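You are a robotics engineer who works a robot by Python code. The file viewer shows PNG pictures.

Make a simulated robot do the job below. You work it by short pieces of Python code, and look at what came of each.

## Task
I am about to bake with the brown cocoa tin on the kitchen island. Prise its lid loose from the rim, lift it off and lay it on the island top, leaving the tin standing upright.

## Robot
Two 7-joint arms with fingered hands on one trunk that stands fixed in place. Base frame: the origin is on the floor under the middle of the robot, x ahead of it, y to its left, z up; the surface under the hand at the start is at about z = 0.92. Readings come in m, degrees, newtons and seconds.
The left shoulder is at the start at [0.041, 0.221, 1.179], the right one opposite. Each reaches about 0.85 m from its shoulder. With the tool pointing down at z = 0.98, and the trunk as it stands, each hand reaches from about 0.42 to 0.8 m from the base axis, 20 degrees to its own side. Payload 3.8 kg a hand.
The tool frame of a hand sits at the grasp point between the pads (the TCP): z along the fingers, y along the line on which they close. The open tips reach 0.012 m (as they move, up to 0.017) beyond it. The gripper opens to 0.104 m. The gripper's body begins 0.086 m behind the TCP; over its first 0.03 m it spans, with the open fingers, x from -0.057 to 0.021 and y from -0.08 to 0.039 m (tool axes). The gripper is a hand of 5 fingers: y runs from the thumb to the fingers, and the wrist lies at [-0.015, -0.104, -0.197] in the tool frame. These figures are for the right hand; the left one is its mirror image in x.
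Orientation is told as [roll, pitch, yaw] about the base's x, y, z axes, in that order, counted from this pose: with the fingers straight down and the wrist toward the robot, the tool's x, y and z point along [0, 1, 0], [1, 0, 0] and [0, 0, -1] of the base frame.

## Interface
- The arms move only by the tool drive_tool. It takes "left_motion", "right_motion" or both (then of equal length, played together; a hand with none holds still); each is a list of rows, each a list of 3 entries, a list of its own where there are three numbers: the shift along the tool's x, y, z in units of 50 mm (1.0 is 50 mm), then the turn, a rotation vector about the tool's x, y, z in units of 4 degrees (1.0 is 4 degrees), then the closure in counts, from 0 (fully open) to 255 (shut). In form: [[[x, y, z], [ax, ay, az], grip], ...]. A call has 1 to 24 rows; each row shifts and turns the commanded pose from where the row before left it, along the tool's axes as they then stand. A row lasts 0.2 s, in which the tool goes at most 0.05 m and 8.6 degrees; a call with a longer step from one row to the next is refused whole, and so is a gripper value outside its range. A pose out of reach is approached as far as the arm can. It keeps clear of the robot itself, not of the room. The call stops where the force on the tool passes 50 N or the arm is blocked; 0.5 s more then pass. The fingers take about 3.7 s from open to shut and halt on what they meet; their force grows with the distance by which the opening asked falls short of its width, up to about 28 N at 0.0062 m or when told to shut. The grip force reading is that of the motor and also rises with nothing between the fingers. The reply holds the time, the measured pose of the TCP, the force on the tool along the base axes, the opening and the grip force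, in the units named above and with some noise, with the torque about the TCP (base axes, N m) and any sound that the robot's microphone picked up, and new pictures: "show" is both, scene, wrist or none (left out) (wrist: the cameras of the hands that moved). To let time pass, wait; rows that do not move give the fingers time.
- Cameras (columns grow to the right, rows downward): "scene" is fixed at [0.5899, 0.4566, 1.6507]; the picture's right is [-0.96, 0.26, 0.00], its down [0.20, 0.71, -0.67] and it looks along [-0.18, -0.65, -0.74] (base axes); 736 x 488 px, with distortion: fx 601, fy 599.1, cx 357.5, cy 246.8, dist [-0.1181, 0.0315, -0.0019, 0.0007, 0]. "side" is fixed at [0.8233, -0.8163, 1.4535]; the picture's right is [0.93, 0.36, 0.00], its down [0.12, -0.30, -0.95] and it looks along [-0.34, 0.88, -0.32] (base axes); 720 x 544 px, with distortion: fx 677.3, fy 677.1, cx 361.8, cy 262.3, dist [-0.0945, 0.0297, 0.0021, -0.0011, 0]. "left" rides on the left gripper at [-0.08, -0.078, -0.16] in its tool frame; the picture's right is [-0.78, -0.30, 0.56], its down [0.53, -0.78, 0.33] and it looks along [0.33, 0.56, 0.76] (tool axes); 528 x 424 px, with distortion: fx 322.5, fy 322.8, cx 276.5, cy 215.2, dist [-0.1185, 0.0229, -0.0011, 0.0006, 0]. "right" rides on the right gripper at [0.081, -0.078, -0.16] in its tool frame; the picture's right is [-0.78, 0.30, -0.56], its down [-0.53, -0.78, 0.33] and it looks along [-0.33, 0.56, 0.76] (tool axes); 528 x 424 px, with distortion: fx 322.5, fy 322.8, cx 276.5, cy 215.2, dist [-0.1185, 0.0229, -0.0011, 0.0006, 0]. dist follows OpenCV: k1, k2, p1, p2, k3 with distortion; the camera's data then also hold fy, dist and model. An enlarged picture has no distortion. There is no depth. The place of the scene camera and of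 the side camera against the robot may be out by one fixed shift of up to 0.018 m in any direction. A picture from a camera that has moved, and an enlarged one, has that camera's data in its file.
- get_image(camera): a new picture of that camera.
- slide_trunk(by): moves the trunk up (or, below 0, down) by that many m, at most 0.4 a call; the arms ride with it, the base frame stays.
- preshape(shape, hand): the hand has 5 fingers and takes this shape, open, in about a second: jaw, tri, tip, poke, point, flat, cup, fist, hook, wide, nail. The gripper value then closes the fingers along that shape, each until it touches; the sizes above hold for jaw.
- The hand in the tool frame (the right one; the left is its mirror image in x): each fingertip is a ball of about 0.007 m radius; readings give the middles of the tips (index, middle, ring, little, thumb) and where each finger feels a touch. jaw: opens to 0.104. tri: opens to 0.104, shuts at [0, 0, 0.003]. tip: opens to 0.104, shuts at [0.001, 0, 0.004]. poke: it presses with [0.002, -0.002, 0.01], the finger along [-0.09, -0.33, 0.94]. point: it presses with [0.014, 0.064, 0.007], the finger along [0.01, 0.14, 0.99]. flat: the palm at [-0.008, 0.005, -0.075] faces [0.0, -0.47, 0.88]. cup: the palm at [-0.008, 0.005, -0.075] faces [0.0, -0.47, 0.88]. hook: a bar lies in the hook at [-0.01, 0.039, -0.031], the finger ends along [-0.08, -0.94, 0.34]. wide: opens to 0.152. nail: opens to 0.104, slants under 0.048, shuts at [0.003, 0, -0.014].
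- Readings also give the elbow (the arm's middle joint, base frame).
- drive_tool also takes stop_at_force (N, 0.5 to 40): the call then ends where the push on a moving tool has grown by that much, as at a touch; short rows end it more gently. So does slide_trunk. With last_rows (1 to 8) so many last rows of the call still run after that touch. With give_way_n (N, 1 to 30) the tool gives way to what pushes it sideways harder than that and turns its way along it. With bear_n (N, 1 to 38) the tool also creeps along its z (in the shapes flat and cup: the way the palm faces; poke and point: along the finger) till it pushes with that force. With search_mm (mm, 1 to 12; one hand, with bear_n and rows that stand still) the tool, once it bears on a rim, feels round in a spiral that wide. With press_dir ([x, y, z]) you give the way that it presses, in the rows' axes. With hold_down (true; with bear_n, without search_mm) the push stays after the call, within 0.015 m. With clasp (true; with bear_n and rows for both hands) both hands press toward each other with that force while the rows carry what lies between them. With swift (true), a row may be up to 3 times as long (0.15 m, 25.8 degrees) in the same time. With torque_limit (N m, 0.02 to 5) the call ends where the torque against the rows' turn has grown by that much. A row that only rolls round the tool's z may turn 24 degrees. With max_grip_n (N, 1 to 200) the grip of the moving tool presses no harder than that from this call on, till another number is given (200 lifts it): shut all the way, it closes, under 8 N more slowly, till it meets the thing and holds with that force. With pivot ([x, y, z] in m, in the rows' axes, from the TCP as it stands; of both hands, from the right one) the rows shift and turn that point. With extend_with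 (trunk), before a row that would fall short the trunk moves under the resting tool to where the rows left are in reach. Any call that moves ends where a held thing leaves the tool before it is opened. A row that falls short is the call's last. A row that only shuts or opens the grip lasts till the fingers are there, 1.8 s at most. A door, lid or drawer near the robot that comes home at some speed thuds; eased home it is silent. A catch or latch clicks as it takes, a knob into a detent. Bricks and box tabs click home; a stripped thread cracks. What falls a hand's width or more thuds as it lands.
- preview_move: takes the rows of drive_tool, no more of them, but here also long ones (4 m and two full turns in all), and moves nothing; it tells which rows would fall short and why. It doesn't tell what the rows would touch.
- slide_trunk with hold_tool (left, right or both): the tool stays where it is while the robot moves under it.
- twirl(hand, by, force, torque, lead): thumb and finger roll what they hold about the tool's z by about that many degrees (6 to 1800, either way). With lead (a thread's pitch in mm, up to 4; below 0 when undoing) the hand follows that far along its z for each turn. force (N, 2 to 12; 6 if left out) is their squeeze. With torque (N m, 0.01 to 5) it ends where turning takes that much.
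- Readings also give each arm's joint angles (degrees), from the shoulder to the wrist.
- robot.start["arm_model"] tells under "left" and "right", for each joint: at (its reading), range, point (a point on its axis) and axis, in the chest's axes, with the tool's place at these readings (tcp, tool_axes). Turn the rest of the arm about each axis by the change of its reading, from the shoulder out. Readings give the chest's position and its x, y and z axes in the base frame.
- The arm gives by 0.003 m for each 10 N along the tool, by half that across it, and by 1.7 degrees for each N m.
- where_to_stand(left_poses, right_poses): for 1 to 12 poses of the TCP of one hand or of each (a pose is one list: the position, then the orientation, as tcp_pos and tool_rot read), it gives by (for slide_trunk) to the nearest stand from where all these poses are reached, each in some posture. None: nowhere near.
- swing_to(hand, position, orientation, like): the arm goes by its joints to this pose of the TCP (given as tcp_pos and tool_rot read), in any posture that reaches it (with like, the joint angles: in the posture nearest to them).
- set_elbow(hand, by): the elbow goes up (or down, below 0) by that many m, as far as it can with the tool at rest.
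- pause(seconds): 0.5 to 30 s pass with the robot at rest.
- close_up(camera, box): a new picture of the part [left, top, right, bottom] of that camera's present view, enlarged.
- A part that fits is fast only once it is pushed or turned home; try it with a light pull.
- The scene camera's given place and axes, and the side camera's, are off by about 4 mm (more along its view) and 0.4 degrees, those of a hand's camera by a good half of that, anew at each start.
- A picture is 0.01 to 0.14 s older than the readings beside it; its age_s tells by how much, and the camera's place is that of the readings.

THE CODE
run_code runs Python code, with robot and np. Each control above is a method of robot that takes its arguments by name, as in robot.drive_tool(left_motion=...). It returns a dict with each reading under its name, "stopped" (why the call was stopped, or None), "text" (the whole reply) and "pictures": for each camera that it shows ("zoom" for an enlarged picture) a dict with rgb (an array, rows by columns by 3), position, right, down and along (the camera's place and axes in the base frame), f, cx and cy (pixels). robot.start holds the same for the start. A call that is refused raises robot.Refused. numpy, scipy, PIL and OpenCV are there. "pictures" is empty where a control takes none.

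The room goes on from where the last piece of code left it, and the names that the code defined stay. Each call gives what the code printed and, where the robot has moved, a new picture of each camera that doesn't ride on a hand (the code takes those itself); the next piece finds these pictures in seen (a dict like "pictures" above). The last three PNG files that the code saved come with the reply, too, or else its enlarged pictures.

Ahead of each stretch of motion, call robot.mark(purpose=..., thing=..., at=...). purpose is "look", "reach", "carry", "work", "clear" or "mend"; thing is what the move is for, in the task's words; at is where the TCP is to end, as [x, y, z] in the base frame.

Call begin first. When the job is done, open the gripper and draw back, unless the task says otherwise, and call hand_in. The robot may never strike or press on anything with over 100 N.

Request:
begin()

```text
The code runs in /workdir/runs/start0.
time: 0.0
left_tcp_pos: [0.4256, 0.2598, 1.199]
left_tool_rot: [0.0, 0.1, 0.0]
left_force: [-0.5, 0.8, 0.9]
left_wrist_torque: [0.04, -0.01, 0.0]
left_gripper_width: 0.1038
left_gripper_force: 0.1
left_shape: jaw
left_fingertips: [[-0.0051, 0.0581, 0.0026], [0.0111, 0.0593, 0.005], [0.028, 0.0601, -0.0001], [0.0439, 0.0568, -0.0194], [-0.0002, -0.0589, 0.0017]]
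left_joint angles: [76.9, 56.8, -23.9, 120.5, 72.2, -115.2, 42.9]
left_elbow: [0.2072, 0.4596, 1.1474]
right_tcp_pos: [0.5042, -0.1207, 1.2266]
right_tool_rot: [0.0, 0.2, 0.0]
right_force: [-0.4, -0.3, -0.4]
right_wrist_torque: [-0.02, 0.04, -0.01]
right_gripper_width: 0.1034
right_gripper_force: 0.0
right_shape: jaw
right_fingertips: [[0.0063, 0.0583, 0.0028], [-0.0105, 0.0593, 0.0041], [-0.0283, 0.059, -0.0002], [-0.0429, 0.0567, -0.0191], [-0.0003, -0.0595, 0.0016]]
right_joint angles: [103.3, 36.1, -56.1, 100.6, -111.7, 108.0, -126.1]
right_elbow: [0.2871, -0.3715, 1.2286]
trunk travel left (down, up): [-0.255, 0.201]
chest position: [0.0012, 0.0006, 1.1839]
chest axes: [[0.9942, -0.0004, -0.1076], [0.0004, 1.0, 0.0], [0.1076, 0.0, 0.9942]]
at 0 s; pictures: scene, side
```

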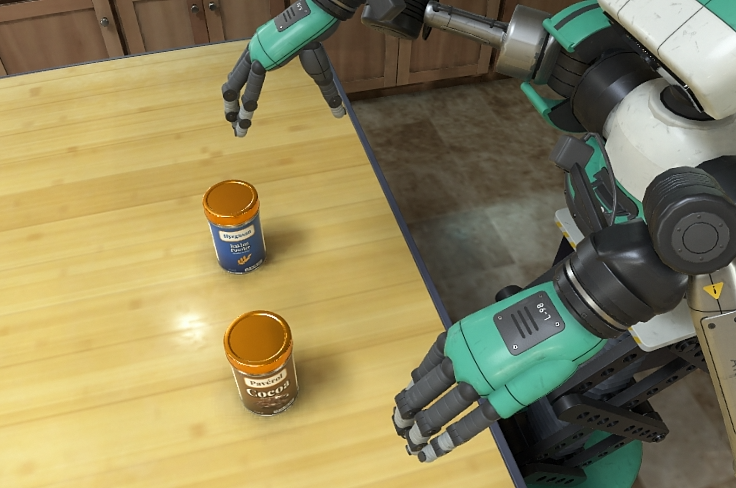

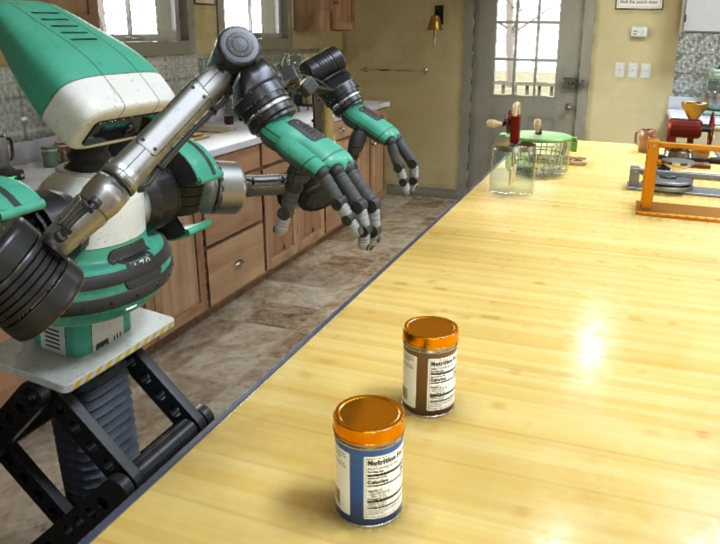

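```python
from PIL import Image
import cv2
print(robot.start.keys())
print(robot.start['arm_model'])
Z={}
for n,c,b in [('a','scene',[200,295,330,425]),('b','side',[370,305,490,425])]:
    r=robot.close_up(camera=c,box=b)
    p=r['pictures']['zoom']; Z[n]=p
    print({k:v for k,v in p.items() if k!='rgb'},p['rgb'].shape)
    Image.fromarray(p['rgb']).save(f'z{n}.png')
print({k:v for k,v in robot.start['pictures']['scene'].items() if k!='rgb'})
```

```text
dict_keys(['stopped', 'text', 'time', 'left_tcp_pos', 'left_tool_rot', 'left_force', 'left_wrist_torque', 'left_gripper_width', 'left_gripper_force', 'left_shape', 'left_fingertips', 'left_joint angles', 'left_elbow', 'right_tcp_pos', 'right_tool_rot', 'right_force', 'right_wrist_torque', 'right_gripper_width', 'right_gripper_force', 'right_shape', 'right_fingertips', 'right_joint angles', 'right_elbow', 'trunk travel left (down, up)', 'chest position', 'chest axes', 'pictures', 'arm_model'])
{'left': {'at': [76.93, 56.84, -23.95, 120.48, 72.18, -115.17, 42.94], 'range': [[-66.0, 170.0], [-23.0, 147.0], [-147.0, 147.0], [2.0, 144.0], [-164.0, 164.0], [-115.0, 115.0], [-172.0, 172.0]], 'point': [[0.0397, 0.152, 0.0002], [0.0397, 0.221, 0.0002], [0.0864, 0.2944, -0.0106], [0.2112, 0.459, -0.0118], [0.2531, 0.4123, 0.0775], [0.2961, 0.2749, 0.2478], [0.3337, 0.2749, 0.2077]], 'axis': [[0.0, -1.0, 0.0], [0.2259, 0.0, 0.9742], [-0.5328, -0.8372, 0.1235], [0.6536, -0.4998, -0.5683], [-0.193, 0.616, -0.7637], [-0.4967, -0.7326, -0.4654], [-0.6838, 0.0001, 0.7297]], 'slides': [False, False, False, False, False, False, False], 'tcp': [0.4211, 0.2599, 0.0629], 'tool_axes': [[-0.0005, 1.0, -0.0006], [0.9943, 0.0006, 0.107], [0.107, -0.0005, -0.9943]]}, 'right': {'at': [103.29, 36.05, -56.12, 100.55, -111.74, 108.05, -126.15], 'range':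 [[-66.0, 170.0], [-23.0, 147.0], [-147.0, 147.0], [2.0, 144.0], [-164.0, 164.0], [-115.0, 115.0], [-172.0, 172.0]], 'point': [[0.0397, -0.1521, 0.0002], [0.0397, -0.2212, 0.0002], [0.1086, -0.2727, 0.0165], [0.2797, -0.3732, 0.0739], [0.3252, -0.3061, 0.1469], [0.3692, -0.1349, 0.2829], [0.4068, -0.1349, 0.2428]], 'axis': [[0.0, -1.0, 0.0], [0.2301, 0.0, -0.9732], [0.7868, -0.5885, 0.186], [-0.5103, -0.4508, 0.7324], [0.1972, 0.7676, 0.6099], [-0.5886, 0.5902, -0.5525], [0.6843, -0.0002, -0.7292]], 'slides': [False, False, False, False, False, False, False], 'tcp': [0.4943, -0.1199, 0.098], 'tool_axes': [[0.0004, 1.0, 0.0002], [0.9942, -0.0004, 0.1077], [0.1077, 0.0001, -0.9942]]}}
{'position': array([0.5899, 0.4566, 1.6507]), 'right': array([-0.9643,  0.2649,  0.    ]), 'down': array([ 0.1957,  0.7125, -0.6739]), 'along': array([-0.1785, -0.6498, -0.7388]), 'f': 2178.7, 'cx': 709.3, 'cy': -175.6, 'age_s': 0.037} (486, 736, 3)
{'position': array([ 0.8233, -0.8163,  1.4535]), 'right': array([0.9321, 0.3621, 0.    ]), 'down': array([ 0.1162, -0.2992, -0.9471]), 'along': array([-0.3429,  0.8828, -0.3209]), 'f': 3053.0, 'cx': 50.0, 'cy': -192.6, 'age_s': 0.025} (546, 720, 3)
{'position': array([0.5899, 0.4566, 1.6507]), 'right': array([-0.9643,  0.2649,  0.    ]), 'down': array([ 0.1957,  0.7125, -0.6739]), 'along': array([-0.1785, -0.6498, -0.7388]), 'f': 601.0, 'cx': 357.5, 'cy': 246.8, 'fy': 599.1, 'dist': array([-0.1181,  0.0315, -0.0019,  0.0007,  0.    ]), 'model': 'radial', 'age_s': 0.037}
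at 0 s; pictures: za.png, zb.png
```

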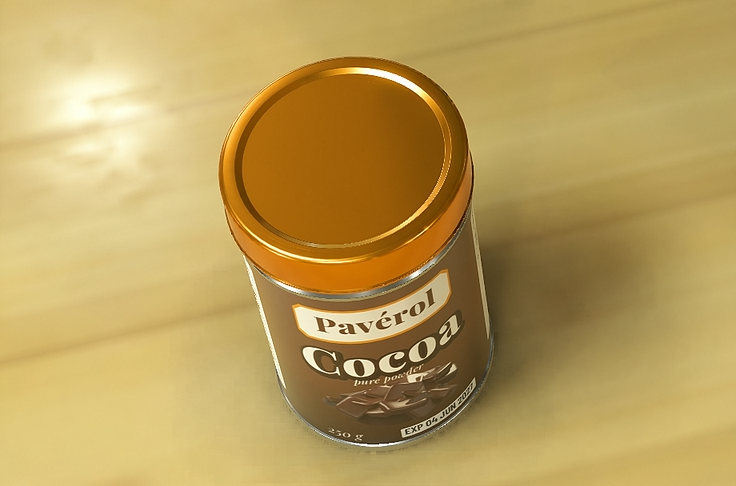

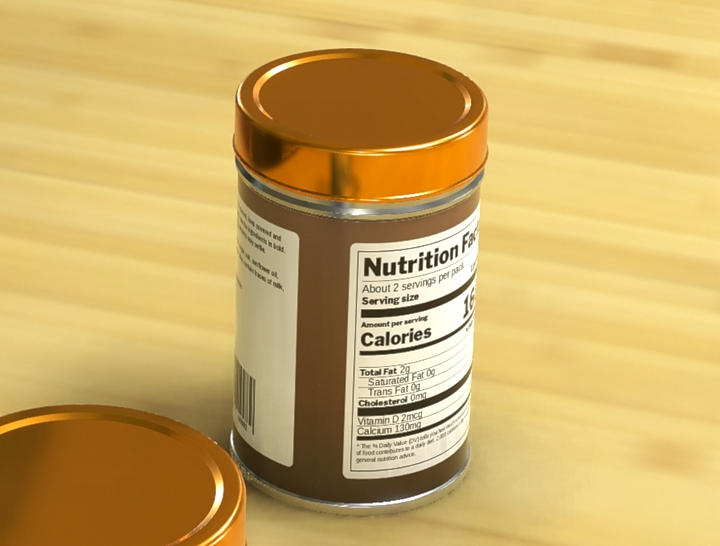

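```python
from scipy.optimize import least_squares
from scipy.spatial.transform import Rotation as Rot
def ray(p,u,v):
    if 'dist' in p:
        K=np.array([[p['f'],0,p['cx']],[0,p['fy'],p['cy']],[0,0,1.]])
        x,y=cv2.undistortPoints(np.array([[[u,v]]],float),K,np.array(p['dist']))[0,0]
    else: x,y=(u-p['cx'])/p['f'],(v-p['cy'])/p['f']
    d=p['along']+x*p['right']+y*p['down']; return np.array(p['position']),d/np.linalg.norm(d)
def proj(p,P):
    P=np.atleast_2d(P)-p['position']
    c=np.stack([P@p['right'],P@p['down'],P@p['along']],1)
    if 'dist' in p:
        K=np.array([[p['f'],0,p['cx']],[0,p['fy'],p['cy']],[0,0,1.]])
        return cv2.projectPoints(c,np.zeros(3),np.zeros(3),K,np.array(p['dist']))[0][:,0]
    return np.stack([p['cx']+p['f']*c[:,0]/c[:,2],p['cy']+p['f']*c[:,1]/c[:,2]],1)
def tri(*rs):
    A=np.zeros((3,3));b=np.zeros(3)
    for o,d in rs:
        M=np.eye(3)-np.outer(d,d);A+=M;b+=M@o
    X=np.linalg.solve(A,b)
    return X,[np.linalg.norm(np.cross(X-o,d)) for o,d in rs]
def onz(p,u,v,z):
    o,d=ray(p,u,v);return o+d*(z-o[2])/d[2]
print(tri(ray(Z['a'],343.5,157),ray(Z['b'],361.5,97)))
S=robot.start['pictures']
print('blue',tri(ray(S['scene'],230.5,197),ray(S['side'],369,413)))
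def circ(c,r,z,n=360):
    t=np.linspace(0,2*np.pi,n,endpoint=False);return np.stack([c[0]+r*np.cos(t),c[1]+r*np.sin(t),np.full(n,z)],1)
for n in 'ab':
    Image.fromarray(Z[n]['rgb']).crop((200,30,520,530)).resize((960,1500),Image.LANCZOS).save(f'z{n}.png')
```

```text
(array([0.59718066, 0.0432316 , 1.05736047]), [np.float64(0.002145881437293101), np.float64(0.0021458814372929094)])
blue (array([ 0.59728154, -0.20834585,  1.05859344]), [np.float64(0.001548317613007171), np.float64(0.0015483176130072695)])
at 0 s; pictures: za.png, zb.png
```

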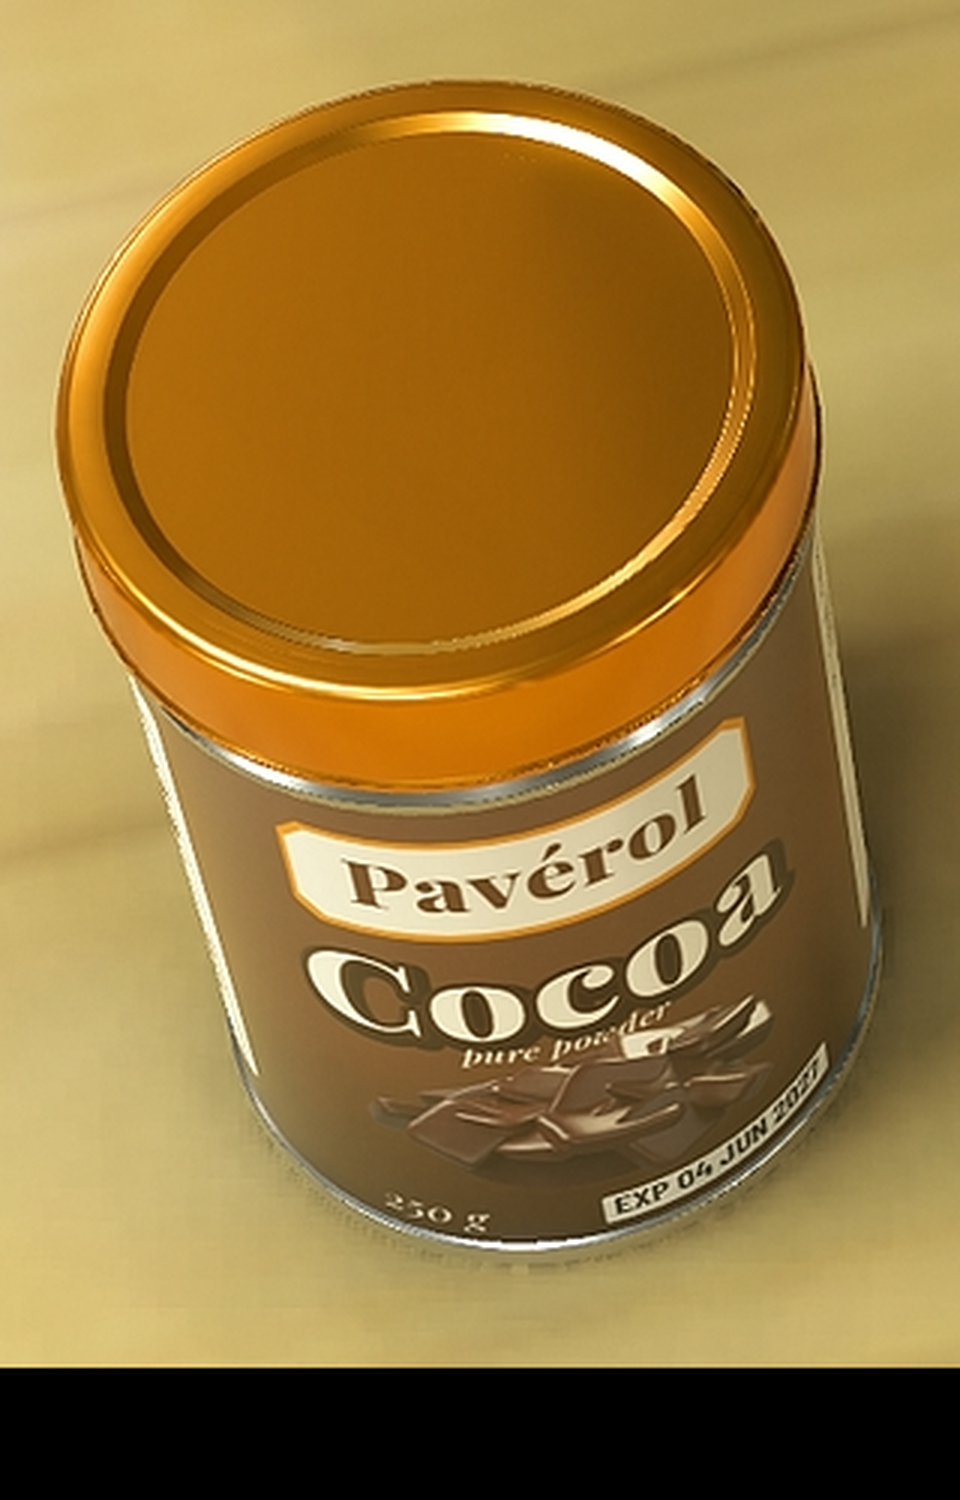

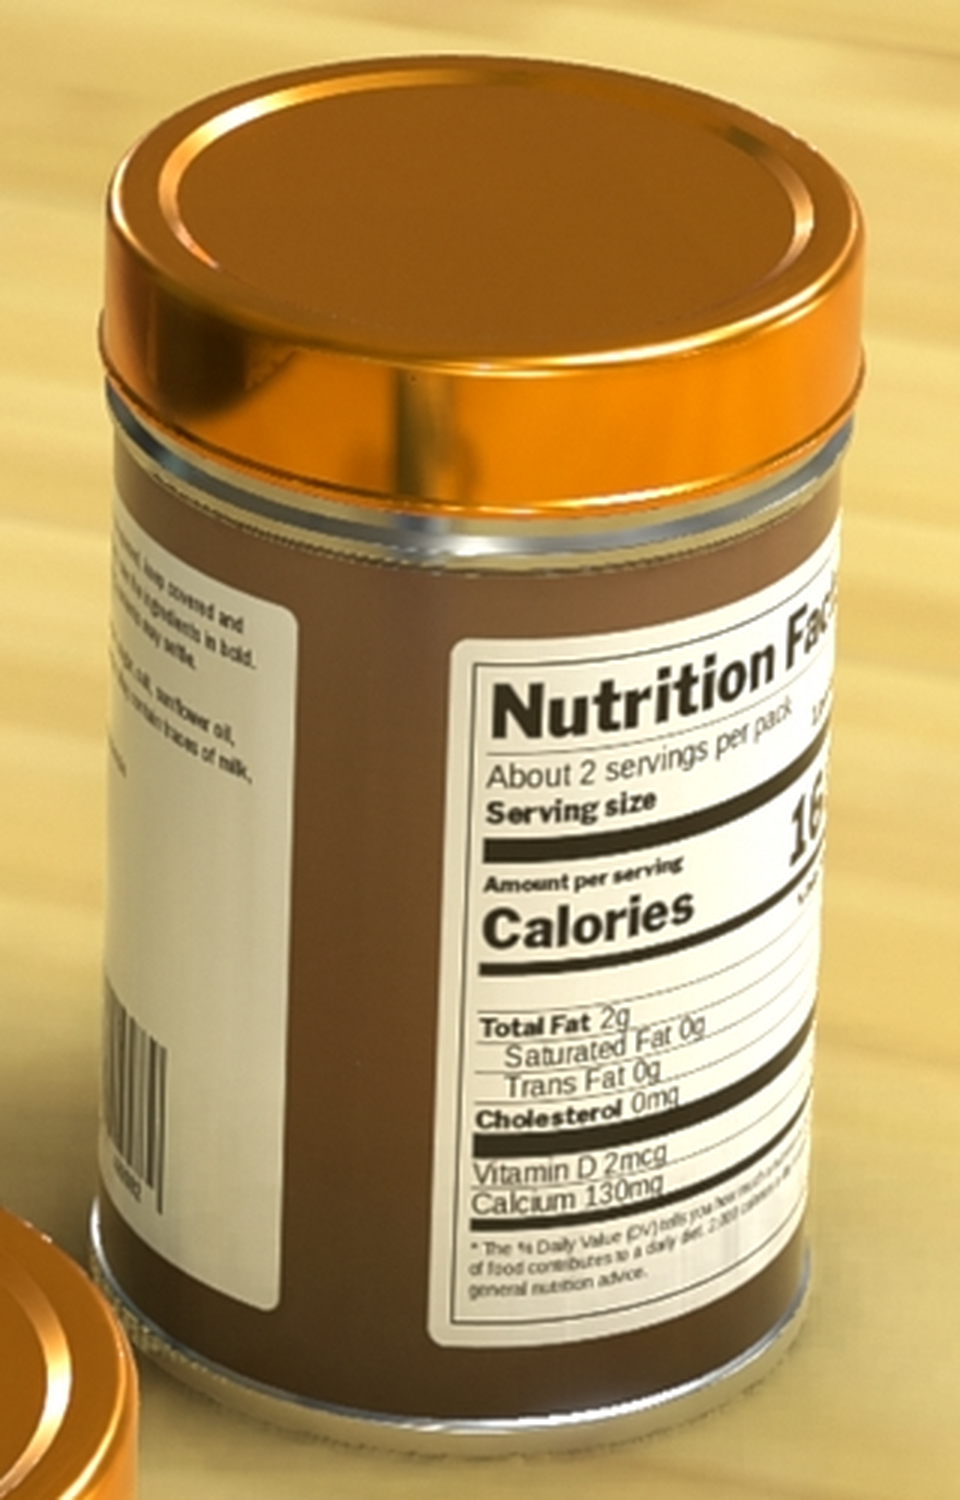

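```python
def cv(pts): return np.array(pts)/3+[200-1/3,30-1/3]
top={'a':cv([(450,80),(600,103),(720,180),(790,290),(250,140),(130,260),(60,400),(330,695),(500,680),(650,600),(170,620)]),
     'b':cv([(470,55),(300,75),(160,135),(700,85),(820,155),(520,372),(700,345),(300,335)])}
sk={'a':cv([(130,668),(250,757),(400,790),(550,767),(700,678),(800,540)]),'b':cv([(105,375),(200,455),(350,507),(500,520),(700,497),(850,412)])}
bot={'a':cv([(260,1135),(400,1238),(520,1262),(700,1225),(830,1105)]),'b':cv([(150,1355),(300,1432),(480,1455),(650,1428),(780,1345)])}
def res(x):
    out=[]
    for n in 'ab':
        c=x[:2]+(x[8]*Z[n]['right'][:2]) 
        for pts,r,z in [(top[n],x[2],x[3]),(sk[n],x[4],x[5]),(bot[n],x[6],x[7])]:
            q=proj(Z[n],circ(c,r,z,3000))
            out+=list(np.min(np.linalg.norm(q[None]-pts[:,None],axis=2),1))
    return out
s=least_squares(res,[.597,.043,.04,1.057,.041,1.037,.04,.92,0.0],diff_step=None,x_scale=0.001)
print(s.x.round(4),np.round(s.fun,1))
R0=np.array([[0,1,0],[1,0,0],[0,0,-1.]]).T
def RM(rpy): return Rot.from_euler('xyz',rpy,degrees=True).as_matrix()@R0
def RPY(R): return Rot.from_matrix(R@R0.T).as_euler('xyz',degrees=True)
st=robot.start
def tips(st,h): return np.array(st[h+'_tcp_pos'])+np.array(st[h+'_fingertips'])@RM(st[h+'_tool_rot']).T
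def draw(p,pts,name,rad=None):
    im=p['rgb'].copy()
    for P in pts:
        q=proj(p,P)[0]
        rr=int(round(0.007*p['f']/((P-p['position'])@p['along']))) if rad is None else rad
        cv2.circle(im,(int(round(q[0])),int(round(q[1]))),rr,(255,0,0),1)
    Image.fromarray(im).save(name)
allt=np.vstack([tips(st,'left'),tips(st,'right')])
for n,c,b in [('c','scene',[205,40,365,150]),('d','side',[265,140,435,265]),('e','scene',[370,370,500,480])]:
    p=robot.close_up(camera=c,box=b)['pictures']['zoom'];Z[n]=p
    draw(p,allt,f'z{n}.png')
```

```text
[ 0.5971  0.0437  0.0391  1.0571  0.0404  1.0404  0.0403  0.9318 -0.0023] [1.5 0.7 0.3 1.6 0.5 3.3 1.7 1.5 0.  2.6 1.9 0.5 0.1 0.4 0.6 0.5 0.  2.
 0.4 0.  1.9 0.6 1.2 1.1 3.  3.1 0.4 2.6 0.2 0.4 0.1 0.4 0.9 0.1 0.6 0.8
 0.9 1.4 1.1 0.5 3.4]
at 0 s; pictures: zc.png, zd.png, ze.png
```

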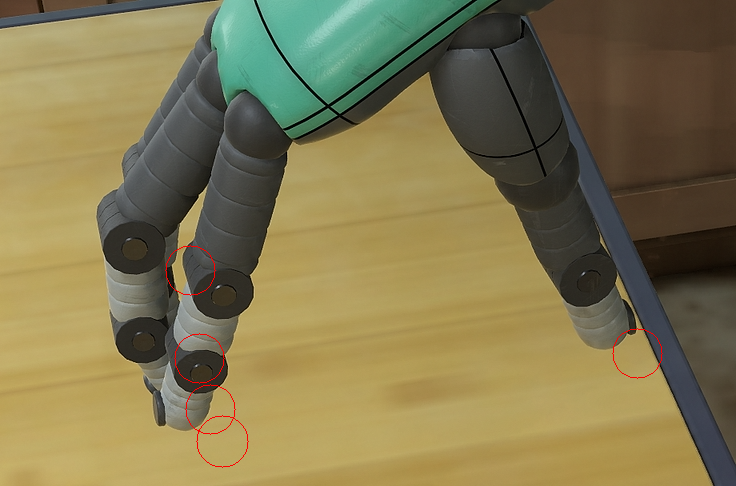

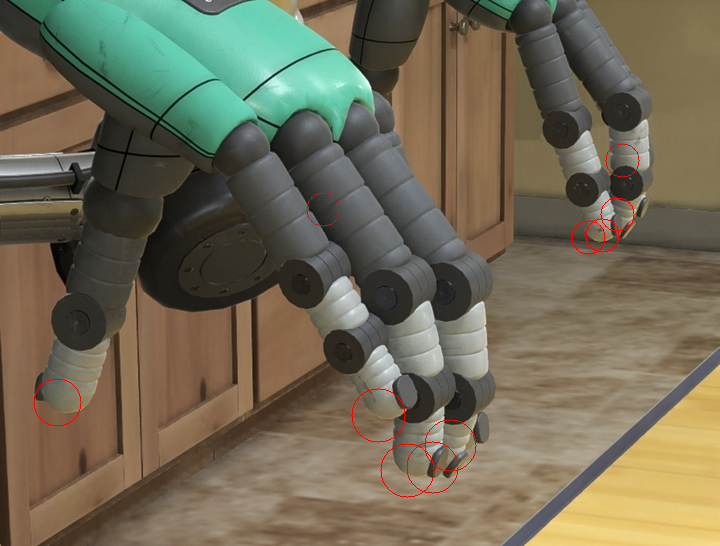

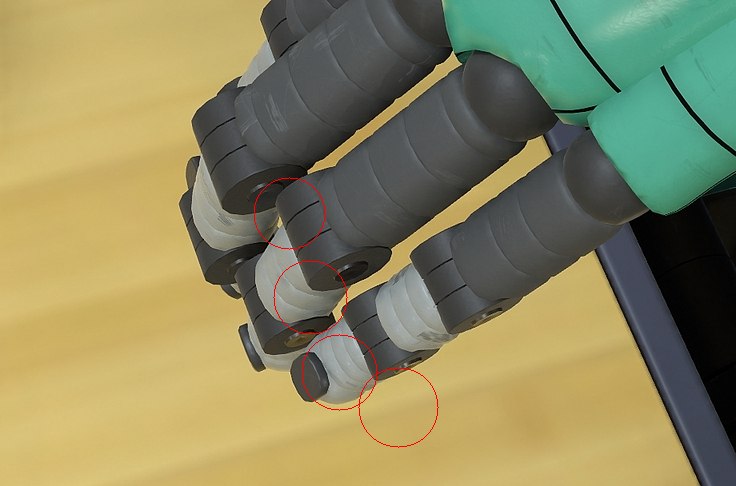

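```python
TL,TR=tips(st,'left'),tips(st,'right')
obs=[('c',603,327,TR[4]),('d',68,390,TR[4]),('c',187,407,TR[0]),('d',388,396,TR[3]),('d',417,454,TR[2]),('e',335,370,TL[3]),('e',278,337,TL[2]),('d',597,227,TL[0])]
def res(x):
    return np.concatenate([(proj(Z[n],P+x)[0]-[u,v])/Z[n]['f']*np.linalg.norm(P-Z[n]['position']) for n,u,v,P in obs])
s2=least_squares(res,[0,0,0]);print(s2.x.round(4),(s2.fun*1000).round(1))
print('tin',np.array([s.x[0],s.x[1],s.x[3]])-s2.x, 'bottom',s.x[7]-s2.x[2])
for h in ['left','right']:
    p=robot.get_image(camera=h)['pictures'][h];Z[h]=p
    print({k:v for k,v in p.items() if k!='rgb'})
    Image.fromarray(p['rgb']).save(h+'.png')
```

```text
[ 0.0076 -0.0073  0.0064] [ 0.2 -1.1 -0.1 -0.2 -0.2  0.8  1.9  1.4  1.8  0.9  2.  -1.2  2.2 -1.4
  1.4 -0.2]
tin [0.58942037 0.05107903 1.05072515] bottom 0.9253893631659735
{'position': array([0.3504, 0.1795, 1.3597]), 'right': array([-0.2967, -0.776 , -0.5565]), 'down': array([-0.7774,  0.5346, -0.3312]), 'along': array([ 0.5546,  0.3344, -0.762 ]), 'f': 322.5, 'cx': 276.5, 'cy': 215.2, 'fy': 322.8, 'dist': array([-0.1185,  0.0229, -0.0011,  0.0006,  0.    ]), 'model': 'radial', 'age_s': 0.014}
{'position': array([ 0.4267, -0.0397,  1.3864]), 'right': array([ 0.295 , -0.7769,  0.5563]), 'down': array([-0.7774, -0.5336, -0.3329]), 'along': array([ 0.5555, -0.3343, -0.7613]), 'f': 322.5, 'cx': 276.5, 'cy': 215.2, 'fy': 322.8, 'dist': array([-0.1185,  0.0229, -0.0011,  0.0006,  0.    ]), 'model': 'radial', 'age_s': 0.022}
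at 0 s; pictures: left.png, right.png
```

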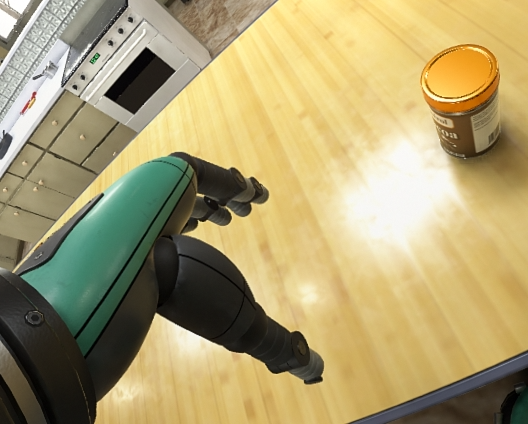

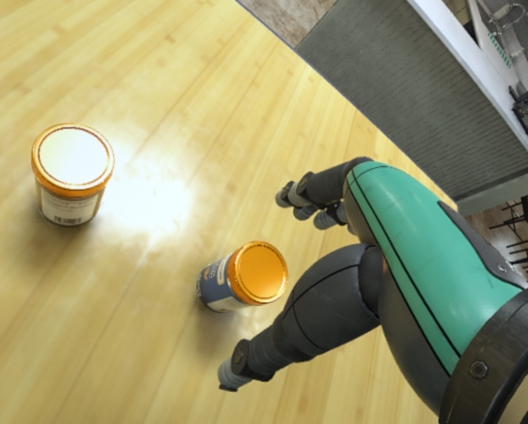

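```python
C=np.array([.5894,.0511]);
def drawc(p,cs,name):
    im=p['rgb'].copy()
    for c,r,z in cs:
        for q in proj(p,circ(c,r,z,72)): cv2.circle(im,(int(round(q[0])),int(round(q[1]))),1,(0,0,255),-1)
    Image.fromarray(im).save(name)
for n,c,b in [('l','left',[400,35,525,165]),('r','right',[10,110,135,235])]:
    p=robot.close_up(camera=c,box=b)['pictures']['zoom'];Z[n]=p
    drawc(p,[(C,.0391,1.0507),(C,.0403,.9254)],f'z{n}.png')
```

```text
at 0 s; pictures: zl.png, zr.png
```

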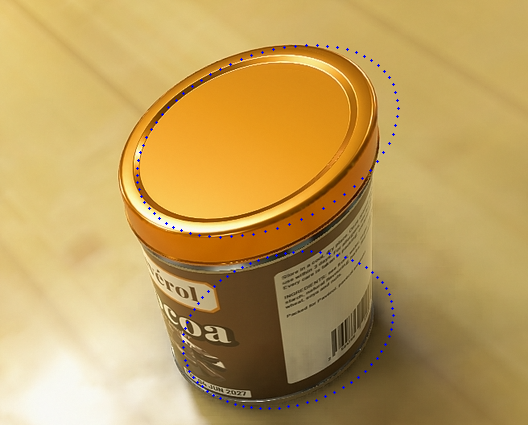

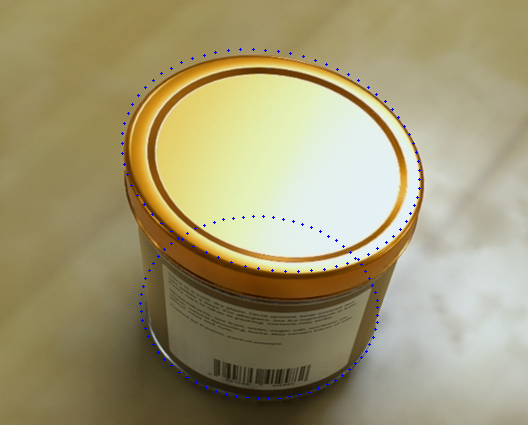

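```python
SH=s2.x
print('edge',onz(S['scene'],330,70,.931)-SH,onz(S['scene'],515,485,.931)-SH)
print(tri(ray(Z['l'],247,139),ray(Z['r'],276,164)))
from scipy.spatial.transform import Slerp
def rows_from(p0,Ra,poses,grips):
    out=[];p,R=np.array(p0,float),Ra
    if np.isscalar(grips): grips=[grips]*len(poses)
    for (q,Q),g in zip(poses,grips):
        out.append([list(map(float,R.T@(q-p)/.05)),list(map(float,Rot.from_matrix(R.T@Q).as_rotvec(degrees=True)/4)),int(g)]);p,R=q,Q
    return out
def bez(P,t):
    P=[np.array(x,float) for x in P]
    while len(P)>1: P=[a*(1-t)+b*t for a,b in zip(P,P[1:])]
    return P[0]
def path(P,Ra,Rb,n,rfin=1.0,ease=True):
    sl=Slerp([0,1],Rot.from_matrix([Ra,Rb]));out=[]
    e=(lambda t:0.5*t+0.5*(3*t*t-2*t**3)) if ease else (lambda t:t)
    for i in range(1,n+1):
        t=i/n; out.append((bez(P,e(t)),sl(min(1,e(min(1,t/rfin)))).as_matrix()))
    return out
def pose(st,h): return np.array(st[h+'_tcp_pos']),RM(st[h+'_tool_rot'])
def side(a,p):
    a,p=np.radians([a,p]);z=np.array([np.cos(a)*np.cos(p),np.sin(a)*np.cos(p),-np.sin(p)]);y=np.array([-np.sin(a),np.cos(a),0]);return np.stack([np.cross(y,z),y,z],1)
C=np.array([.5895,.053])
pl,Rl=pose(st,'left');pr,Rr=pose(st,'right')
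for a,p in [(-70,15),(-60,15),(-80,15)]:
    RL=side(a,p);h=np.array([np.cos(np.radians(a)),np.sin(np.radians(a)),0])
    G=np.array([*C,.988]);pre=G-.085*h+[0,0,.015]
    P=path([pl,pre-.07*h+[0,0,.04],pre],Rl,RL,16)+path([pre,G],RL,RL,6)
    print(a,p,RPY(RL),robot.preview_move(left_motion=rows_from(pl,Rl,P,0))['text'])
for yaw in [20,35,50]:
    RR=RM([0,0,yaw]);G=np.array([*C,1.048]);pre=G+[0,0,.07]
    P=path([pr,pre+[0,0,.08],pre],Rr,RR,16)+path([pre,G],RR,RR,6)
    print(yaw,robot.preview_move(right_motion=rows_from(pr,Rr,P,0))['text'])
```

```text
edge [ 0.32527718 -0.70515309  0.92460602] [0.32825383 0.26055463 0.92460602]
(array([0.58964949, 0.05241895, 1.05019892]), [np.float64(0.002815640891508123), np.float64(0.002815640891508044)])
-70 15 [-75.   0.  20.] every row is in reach
left fingertips at the last pose, as now bent (base frame): [[0.647, 0.069, 0.995], [0.647, 0.072, 0.978], [0.645, 0.08, 0.963], [0.635, 0.1, 0.953], [0.536, 0.031, 0.989]]
-60 15 [-75.   0.  30.] every row is in reach
left fingertips at the last pose, as now bent (base frame): [[0.644, 0.079, 0.995], [0.643, 0.082, 0.978], [0.64, 0.09, 0.962], [0.626, 0.108, 0.953], [0.541, 0.022, 0.989]]
-80 15 [-75.   0.  10.] every row is in reach
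left fingertips at the last pose, as now bent (base frame): [[0.649, 0.059, 0.995], [0.65, 0.062, 0.978], [0.649, 0.071, 0.963], [0.642, 0.092, 0.953], [0.534, 0.041, 0.989]]
20 every row is in reach
right fingertips at the last pose, as now bent (base frame): [[0.642, 0.079, 1.046], [0.649, 0.064, 1.045], [0.655, 0.048, 1.049], [0.658, 0.033, 1.068], [0.534, 0.034, 1.047]]
35 every row is in reach
right fingertips at the last pose, as now bent (base frame): [[0.633, 0.092, 1.046], [0.644, 0.079, 1.045], [0.654, 0.065, 1.049], [0.661, 0.051, 1.068], [0.541, 0.02, 1.047]]
50 right hand would fall short: row 16 (row 16: joint 7 at its end (1 is at the shoulder); short by 0.005 m and 2.0 degrees; another posture of the arm reaches the last pose; with extend_with the robot looks for a place from which the rows are in reach)
right fingertips at the last pose, as now bent (base frame): [[0.622, 0.102, 1.046], [0.636, 0.092, 1.045], [0.649, 0.081, 1.049], [0.659, 0.07, 1.068], [0.551, 0.008, 1.047]]
at 0 s; pictures: scene, side
```

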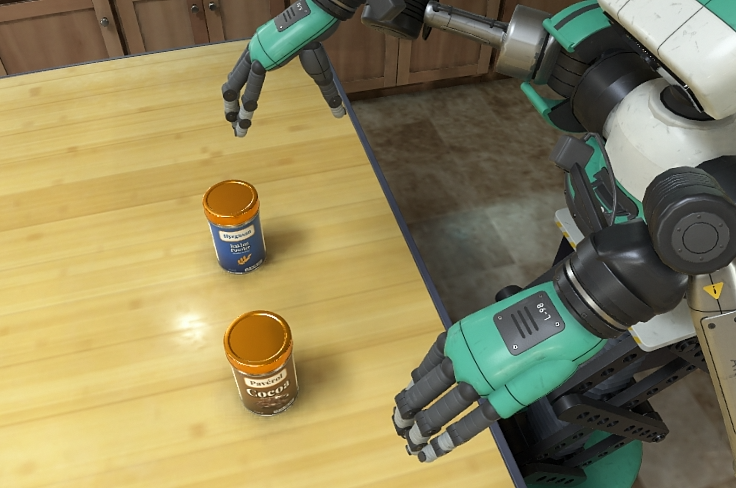

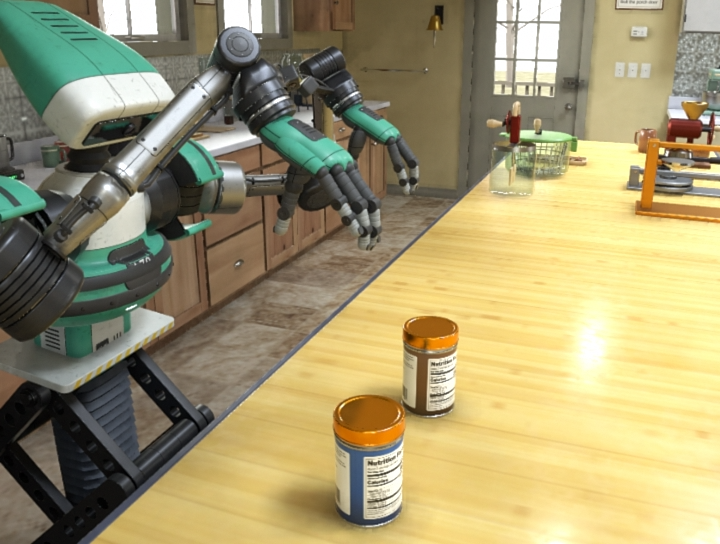

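```python
aL=-72;RL=side(aL,16);hL=np.array([np.cos(np.radians(aL)),np.sin(np.radians(aL)),0])
GL=np.array([*C,.988]);preL=GL-.075*hL+[0,0,.012]
RR=RM([0,0,28]);GR=np.array([*C,1.048])+.005*RR[:,0];preR=GR+[0,0,.06]
PL=path([pl,preL-.07*hL+[0,0,.03],preL],Rl,RL,18,rfin=.9)
PR=path([pr,preR+[0,0,.08],preR],Rr,RR,18,rfin=.9)
lm,rm=rows_from(pl,Rl,PL,0),rows_from(pr,Rr,PR,0)
t=robot.preview_move(left_motion=lm,right_motion=rm)['text'];print(t)
if t.startswith('every row'):
    robot.mark(purpose='reach',thing='brown cocoa tin',at=list(map(float,GL)))
    st=robot.drive_tool(left_motion=lm,right_motion=rm,show='wrist');print(st['text'])
    for h in ['left','right']:
        Z[h]=st['pictures'][h];drawc(Z[h],[(C,.0391,1.0505),(C,.0403,.9252)],h+'.png')
```

```text
every row is in reach
left fingertips at the last pose, as now bent (base frame): [[0.624, 0.138, 1.007], [0.624, 0.142, 0.99], [0.623, 0.151, 0.975], [0.613, 0.171, 0.966], [0.512, 0.105, 1.001]]
right fingertips at the last pose, as now bent (base frame): [[0.635, 0.091, 1.107], [0.644, 0.076, 1.106], [0.652, 0.061, 1.11], [0.657, 0.047, 1.129], [0.535, 0.031, 1.107]]
time: 4.0
left_tcp_pos: [0.5666, 0.1248, 1.001]
left_tool_rot: [-73.8, 0.2, 18.2]
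left_force: [0.2, 0.5, 0.0]
left_wrist_torque: [0.01, -0.04, -0.01]
left_gripper_width: 0.1038
left_gripper_force: 0.0
left_shape: jaw
left_fingertips: [[-0.0051, 0.0581, 0.0026], [0.0111, 0.0593, 0.005], [0.028, 0.0601, -0.0001], [0.0439, 0.0568, -0.0194], [-0.0002, -0.0589, 0.0017]]
left_joint angles: [20.1, 45.2, -20.3, 112.1, 55.7, -27.3, 73.4]
left_elbow: [0.1205, 0.4209, 0.9808]
right_tcp_pos: [0.5871, 0.0584, 1.1083]
right_tool_rot: [-0.2, 0.0, 28.0]
right_force: [-0.1, 0.6, -0.3]
right_wrist_torque: [0.01, 0.0, 0.0]
right_gripper_width: 0.1034
right_gripper_force: 0.1
right_shape: jaw
right_fingertips: [[0.0063, 0.0583, 0.0028], [-0.0105, 0.0593, 0.0041], [-0.0283, 0.059, -0.0002], [-0.0429, 0.0567, -0.0191], [-0.0003, -0.0595, 0.0016]]
right_joint angles: [98.7, 14.1, -72.1, 76.3, -112.4, 77.5, -146.9]
right_elbow: [0.3308, -0.2633, 1.2021]
left joints allow a turn about the tool's z of: [10.0, -140.0]
right joints allow a turn about the tool's z of: [90.0, -20.0]
trunk travel left (down, up): [-0.255, 0.201]
chest position: [0.0008, 0.0007, 1.1838]
chest axes: [[0.9943, 0.0, -0.1068], [0.0, 1.0, 0.0], [0.1068, 0.0, 0.9943]]
at 4 s; pictures: scene, side, left.png, right.png
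```

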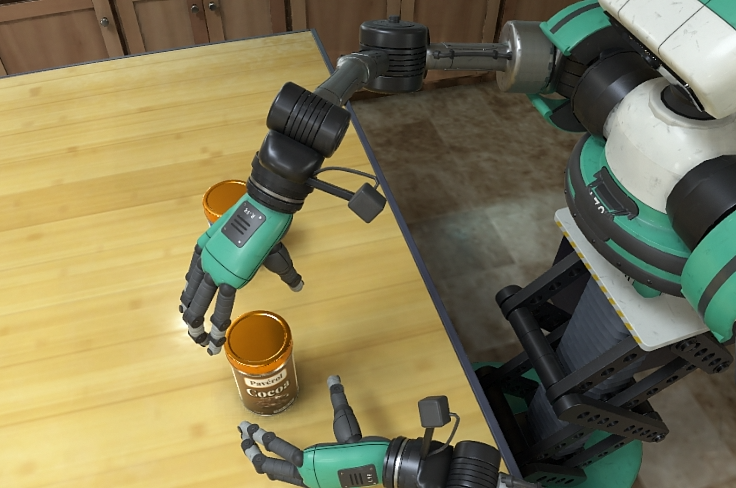

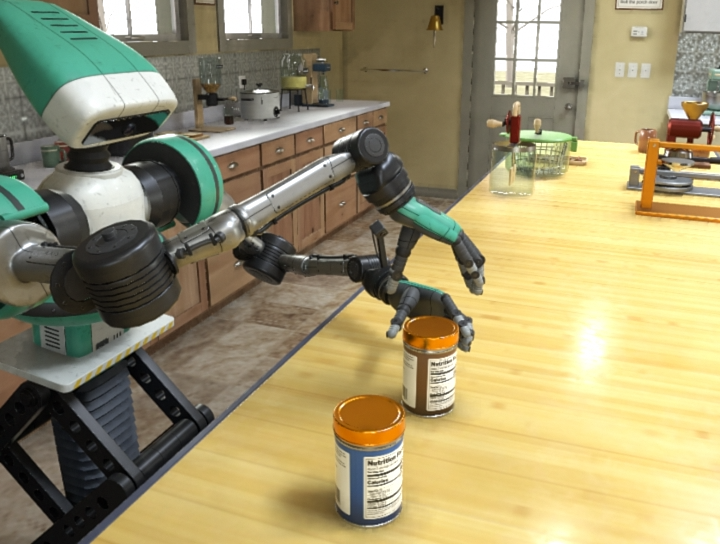

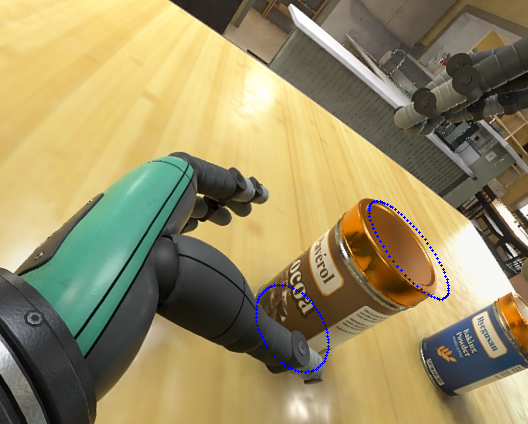

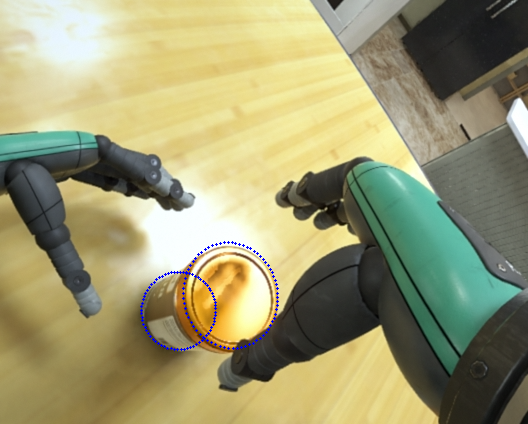

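```python
st1=st;TL1,TR1=tips(st,'left'),tips(st,'right');allt=np.vstack([TL1,TR1])
def both(p,cs,pts,name,sh=np.zeros(3),k=2):
    im=cv2.resize(p['rgb'],None,fx=k,fy=k,interpolation=cv2.INTER_CUBIC)
    f=lambda q:(int(round((q[0]+.5)*k-.5)),int(round((q[1]+.5)*k-.5)))
    for c,r,z in cs:
        for q in proj(p,circ(c,r,z,72)+sh): cv2.circle(im,f(q),1,(0,0,255),-1)
    for P in pts:
        cv2.circle(im,f(proj(p,P+sh)[0]),abs(int(round(k*0.007*p['f']/((P+sh-p['position'])@p['along'])))),(255,0,0),1)
    Image.fromarray(im).save(name)
cs=[(C,.0391,1.0505),(C,.0404,1.0338),(C,.0403,.9252)]
for n,c,b,sh in [('l1','left',[300,70,528,330],0*SH),('r1','right',[60,170,330,400],0*SH),('s1','side',[360,255,510,370],SH)]:
    p=robot.close_up(camera=c,box=b)['pictures']['zoom'];Z[n]=p
    both(p,cs,allt,f'z{n}.png',sh)
```

```text
at 4 s; pictures: zl1.png, zr1.png, zs1.png
```

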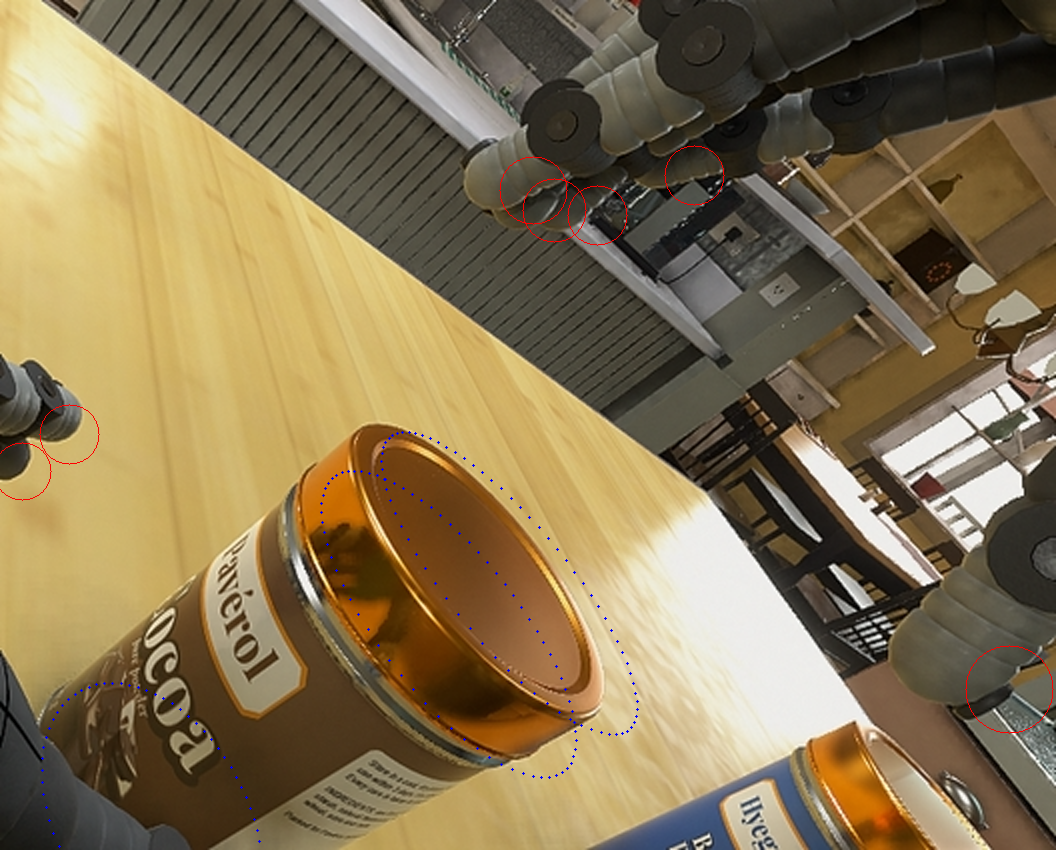

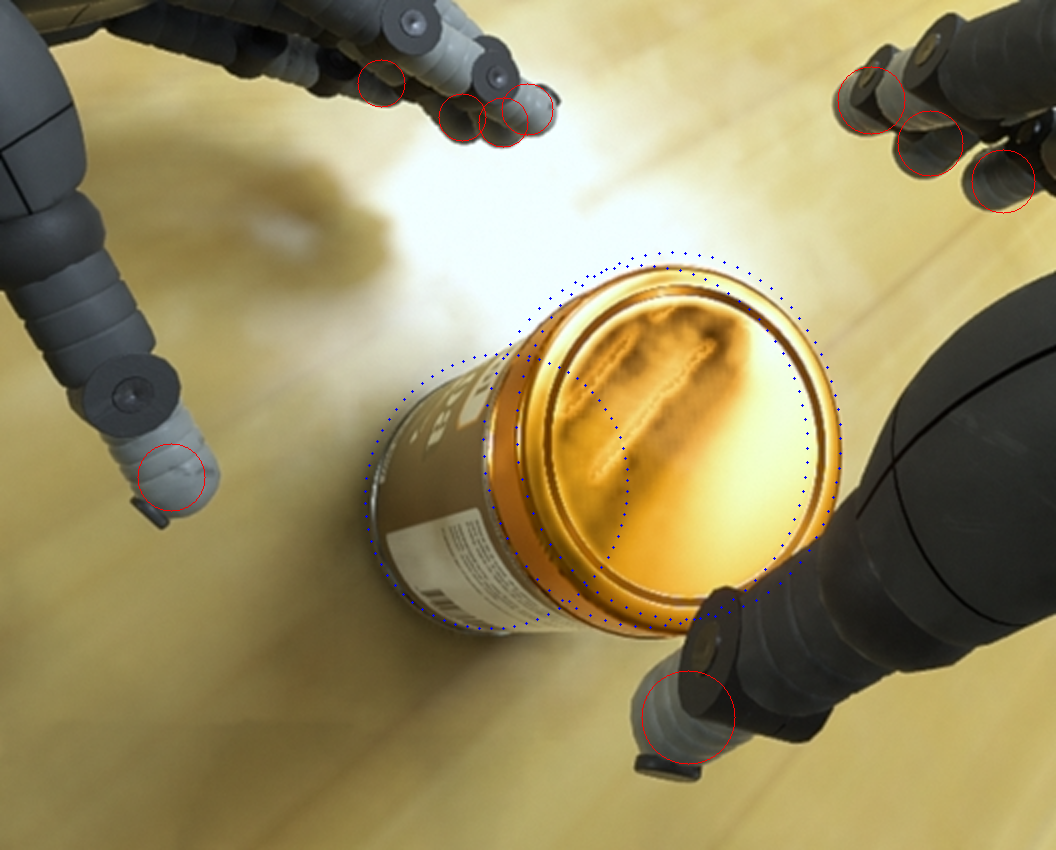

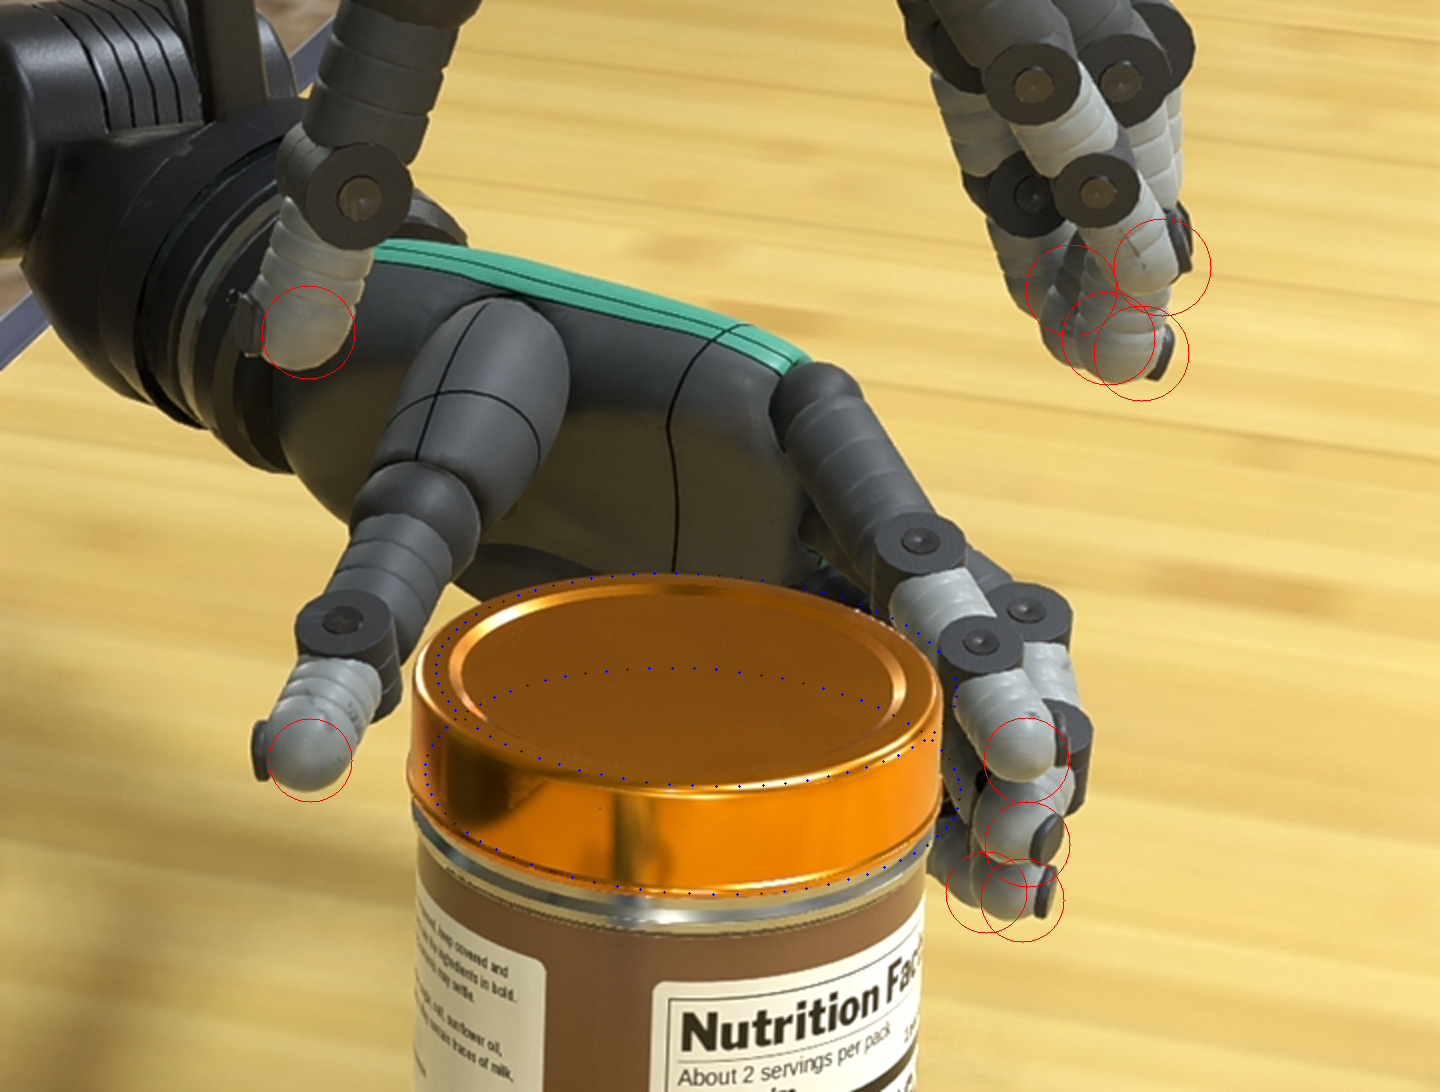

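```python
k=lambda u,v:((u+.5)/2-.5,(v+.5)/2-.5)
cam={'a':0,'c':0,'e':0,'b':1,'d':1,'s1':1,'l':2,'l1':2,'r':3,'r1':3}
obs2=list(obs)+[('s1',*k(308,323),TR1[4]),('s1',*k(310,750),TL1[4]),('s1',*k(1025,745),TL1[0]),('s1',*k(1127,345),TR1[2]),('s1',*k(1148,260),TR1[3]),('s1',*k(1015,886),TL1[2]),
 ('r1',*k(178,477),TL1[4]),('r1',*k(530,112),TL1[0]),('r1',*k(866,104),TR1[0]),('r1',*k(926,148),TR1[1]),('r1',*k(994,181),TR1[2]),('r1',*k(682,716),TR1[4]),
 ('l1',*k(497,178),TR1[0]),('l1',*k(940,657),TR1[4]),('l1',*k(52,413),TL1[0])]
topx=dict(top)
ctr=[('a',343.5,159),('b',361.5,98),('l',245,141),('r',277,166),('r1',*k(685,447)),('l1',*k(482,566))]
def camx(n,x):
    i=cam[n];e=x[6+6*i:12+6*i];p=dict(Z[n]);B=np.stack([p['right'],p['down'],p['along']],1)
    p['position']=p['position']+B@e[:3]-(x[3:6] if i<2 else 0);B=B@Rot.from_rotvec(e[3:]).as_matrix()
    p['right'],p['down'],p['along']=B.T;return p
def res(x):
    o=[]
    for n,u,v,P in obs2+[(n,u,v,x[:3]) for n,u,v in ctr]:
        p=camx(n,x);o+=list((proj(p,P)[0]-[u,v])/p['f']*((P-p['position'])@p['along'])/.001)
    for i in range(4):
        s_=1 if i<2 else .6;o+=list(x[6+6*i:9+6*i]/(.004*s_))+list(x[9+6*i:12+6*i]/(.007*s_))
    return o+list(x[3:6]/.012)
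b=least_squares(res,np.r_[C,1.05,SH,np.zeros(24)],x_scale=.001);print(b.x[:6].round(4),np.round(b.fun,1))
```

```text
[ 0.5875  0.0505  1.0485  0.0034 -0.004   0.0062] [-0.1 -0.1 -0.4 -0.3 -0.8  0.4  0.5  0.7  0.5  0.1  0.   0.3  0.1  0.1
  0.4 -0.3 -0.7  0.1 -0.1  0.2 -0.6  0.4  0.5 -0.5  0.3 -0.7  0.5  0.2
 -1.3  0.1 -1.2 -0.2  0.3 -0.  -0.1 -0.5  1.   0.7  0.4  0.   0.9  0.
  1.3  0.2 -0.4  0.8  1.  -0.5 -0.7  0.2 -0.9 -0.1  0.8  0.7  0.2 -1.1
 -0.2 -0.3  0.7  0.5 -0.2  0.3  0.9 -1.5  0.2  0.2 -0.6  0.2 -0.4  0.6
  1.8  1.5 -2.3 -0.8  0.3 -0.6  0.3 -0.4 -0.7 -0.3  0.1 -0.1  0.3 -0.3
  0.5]
at 4 s; pictures: none, as the robot has not moved
```

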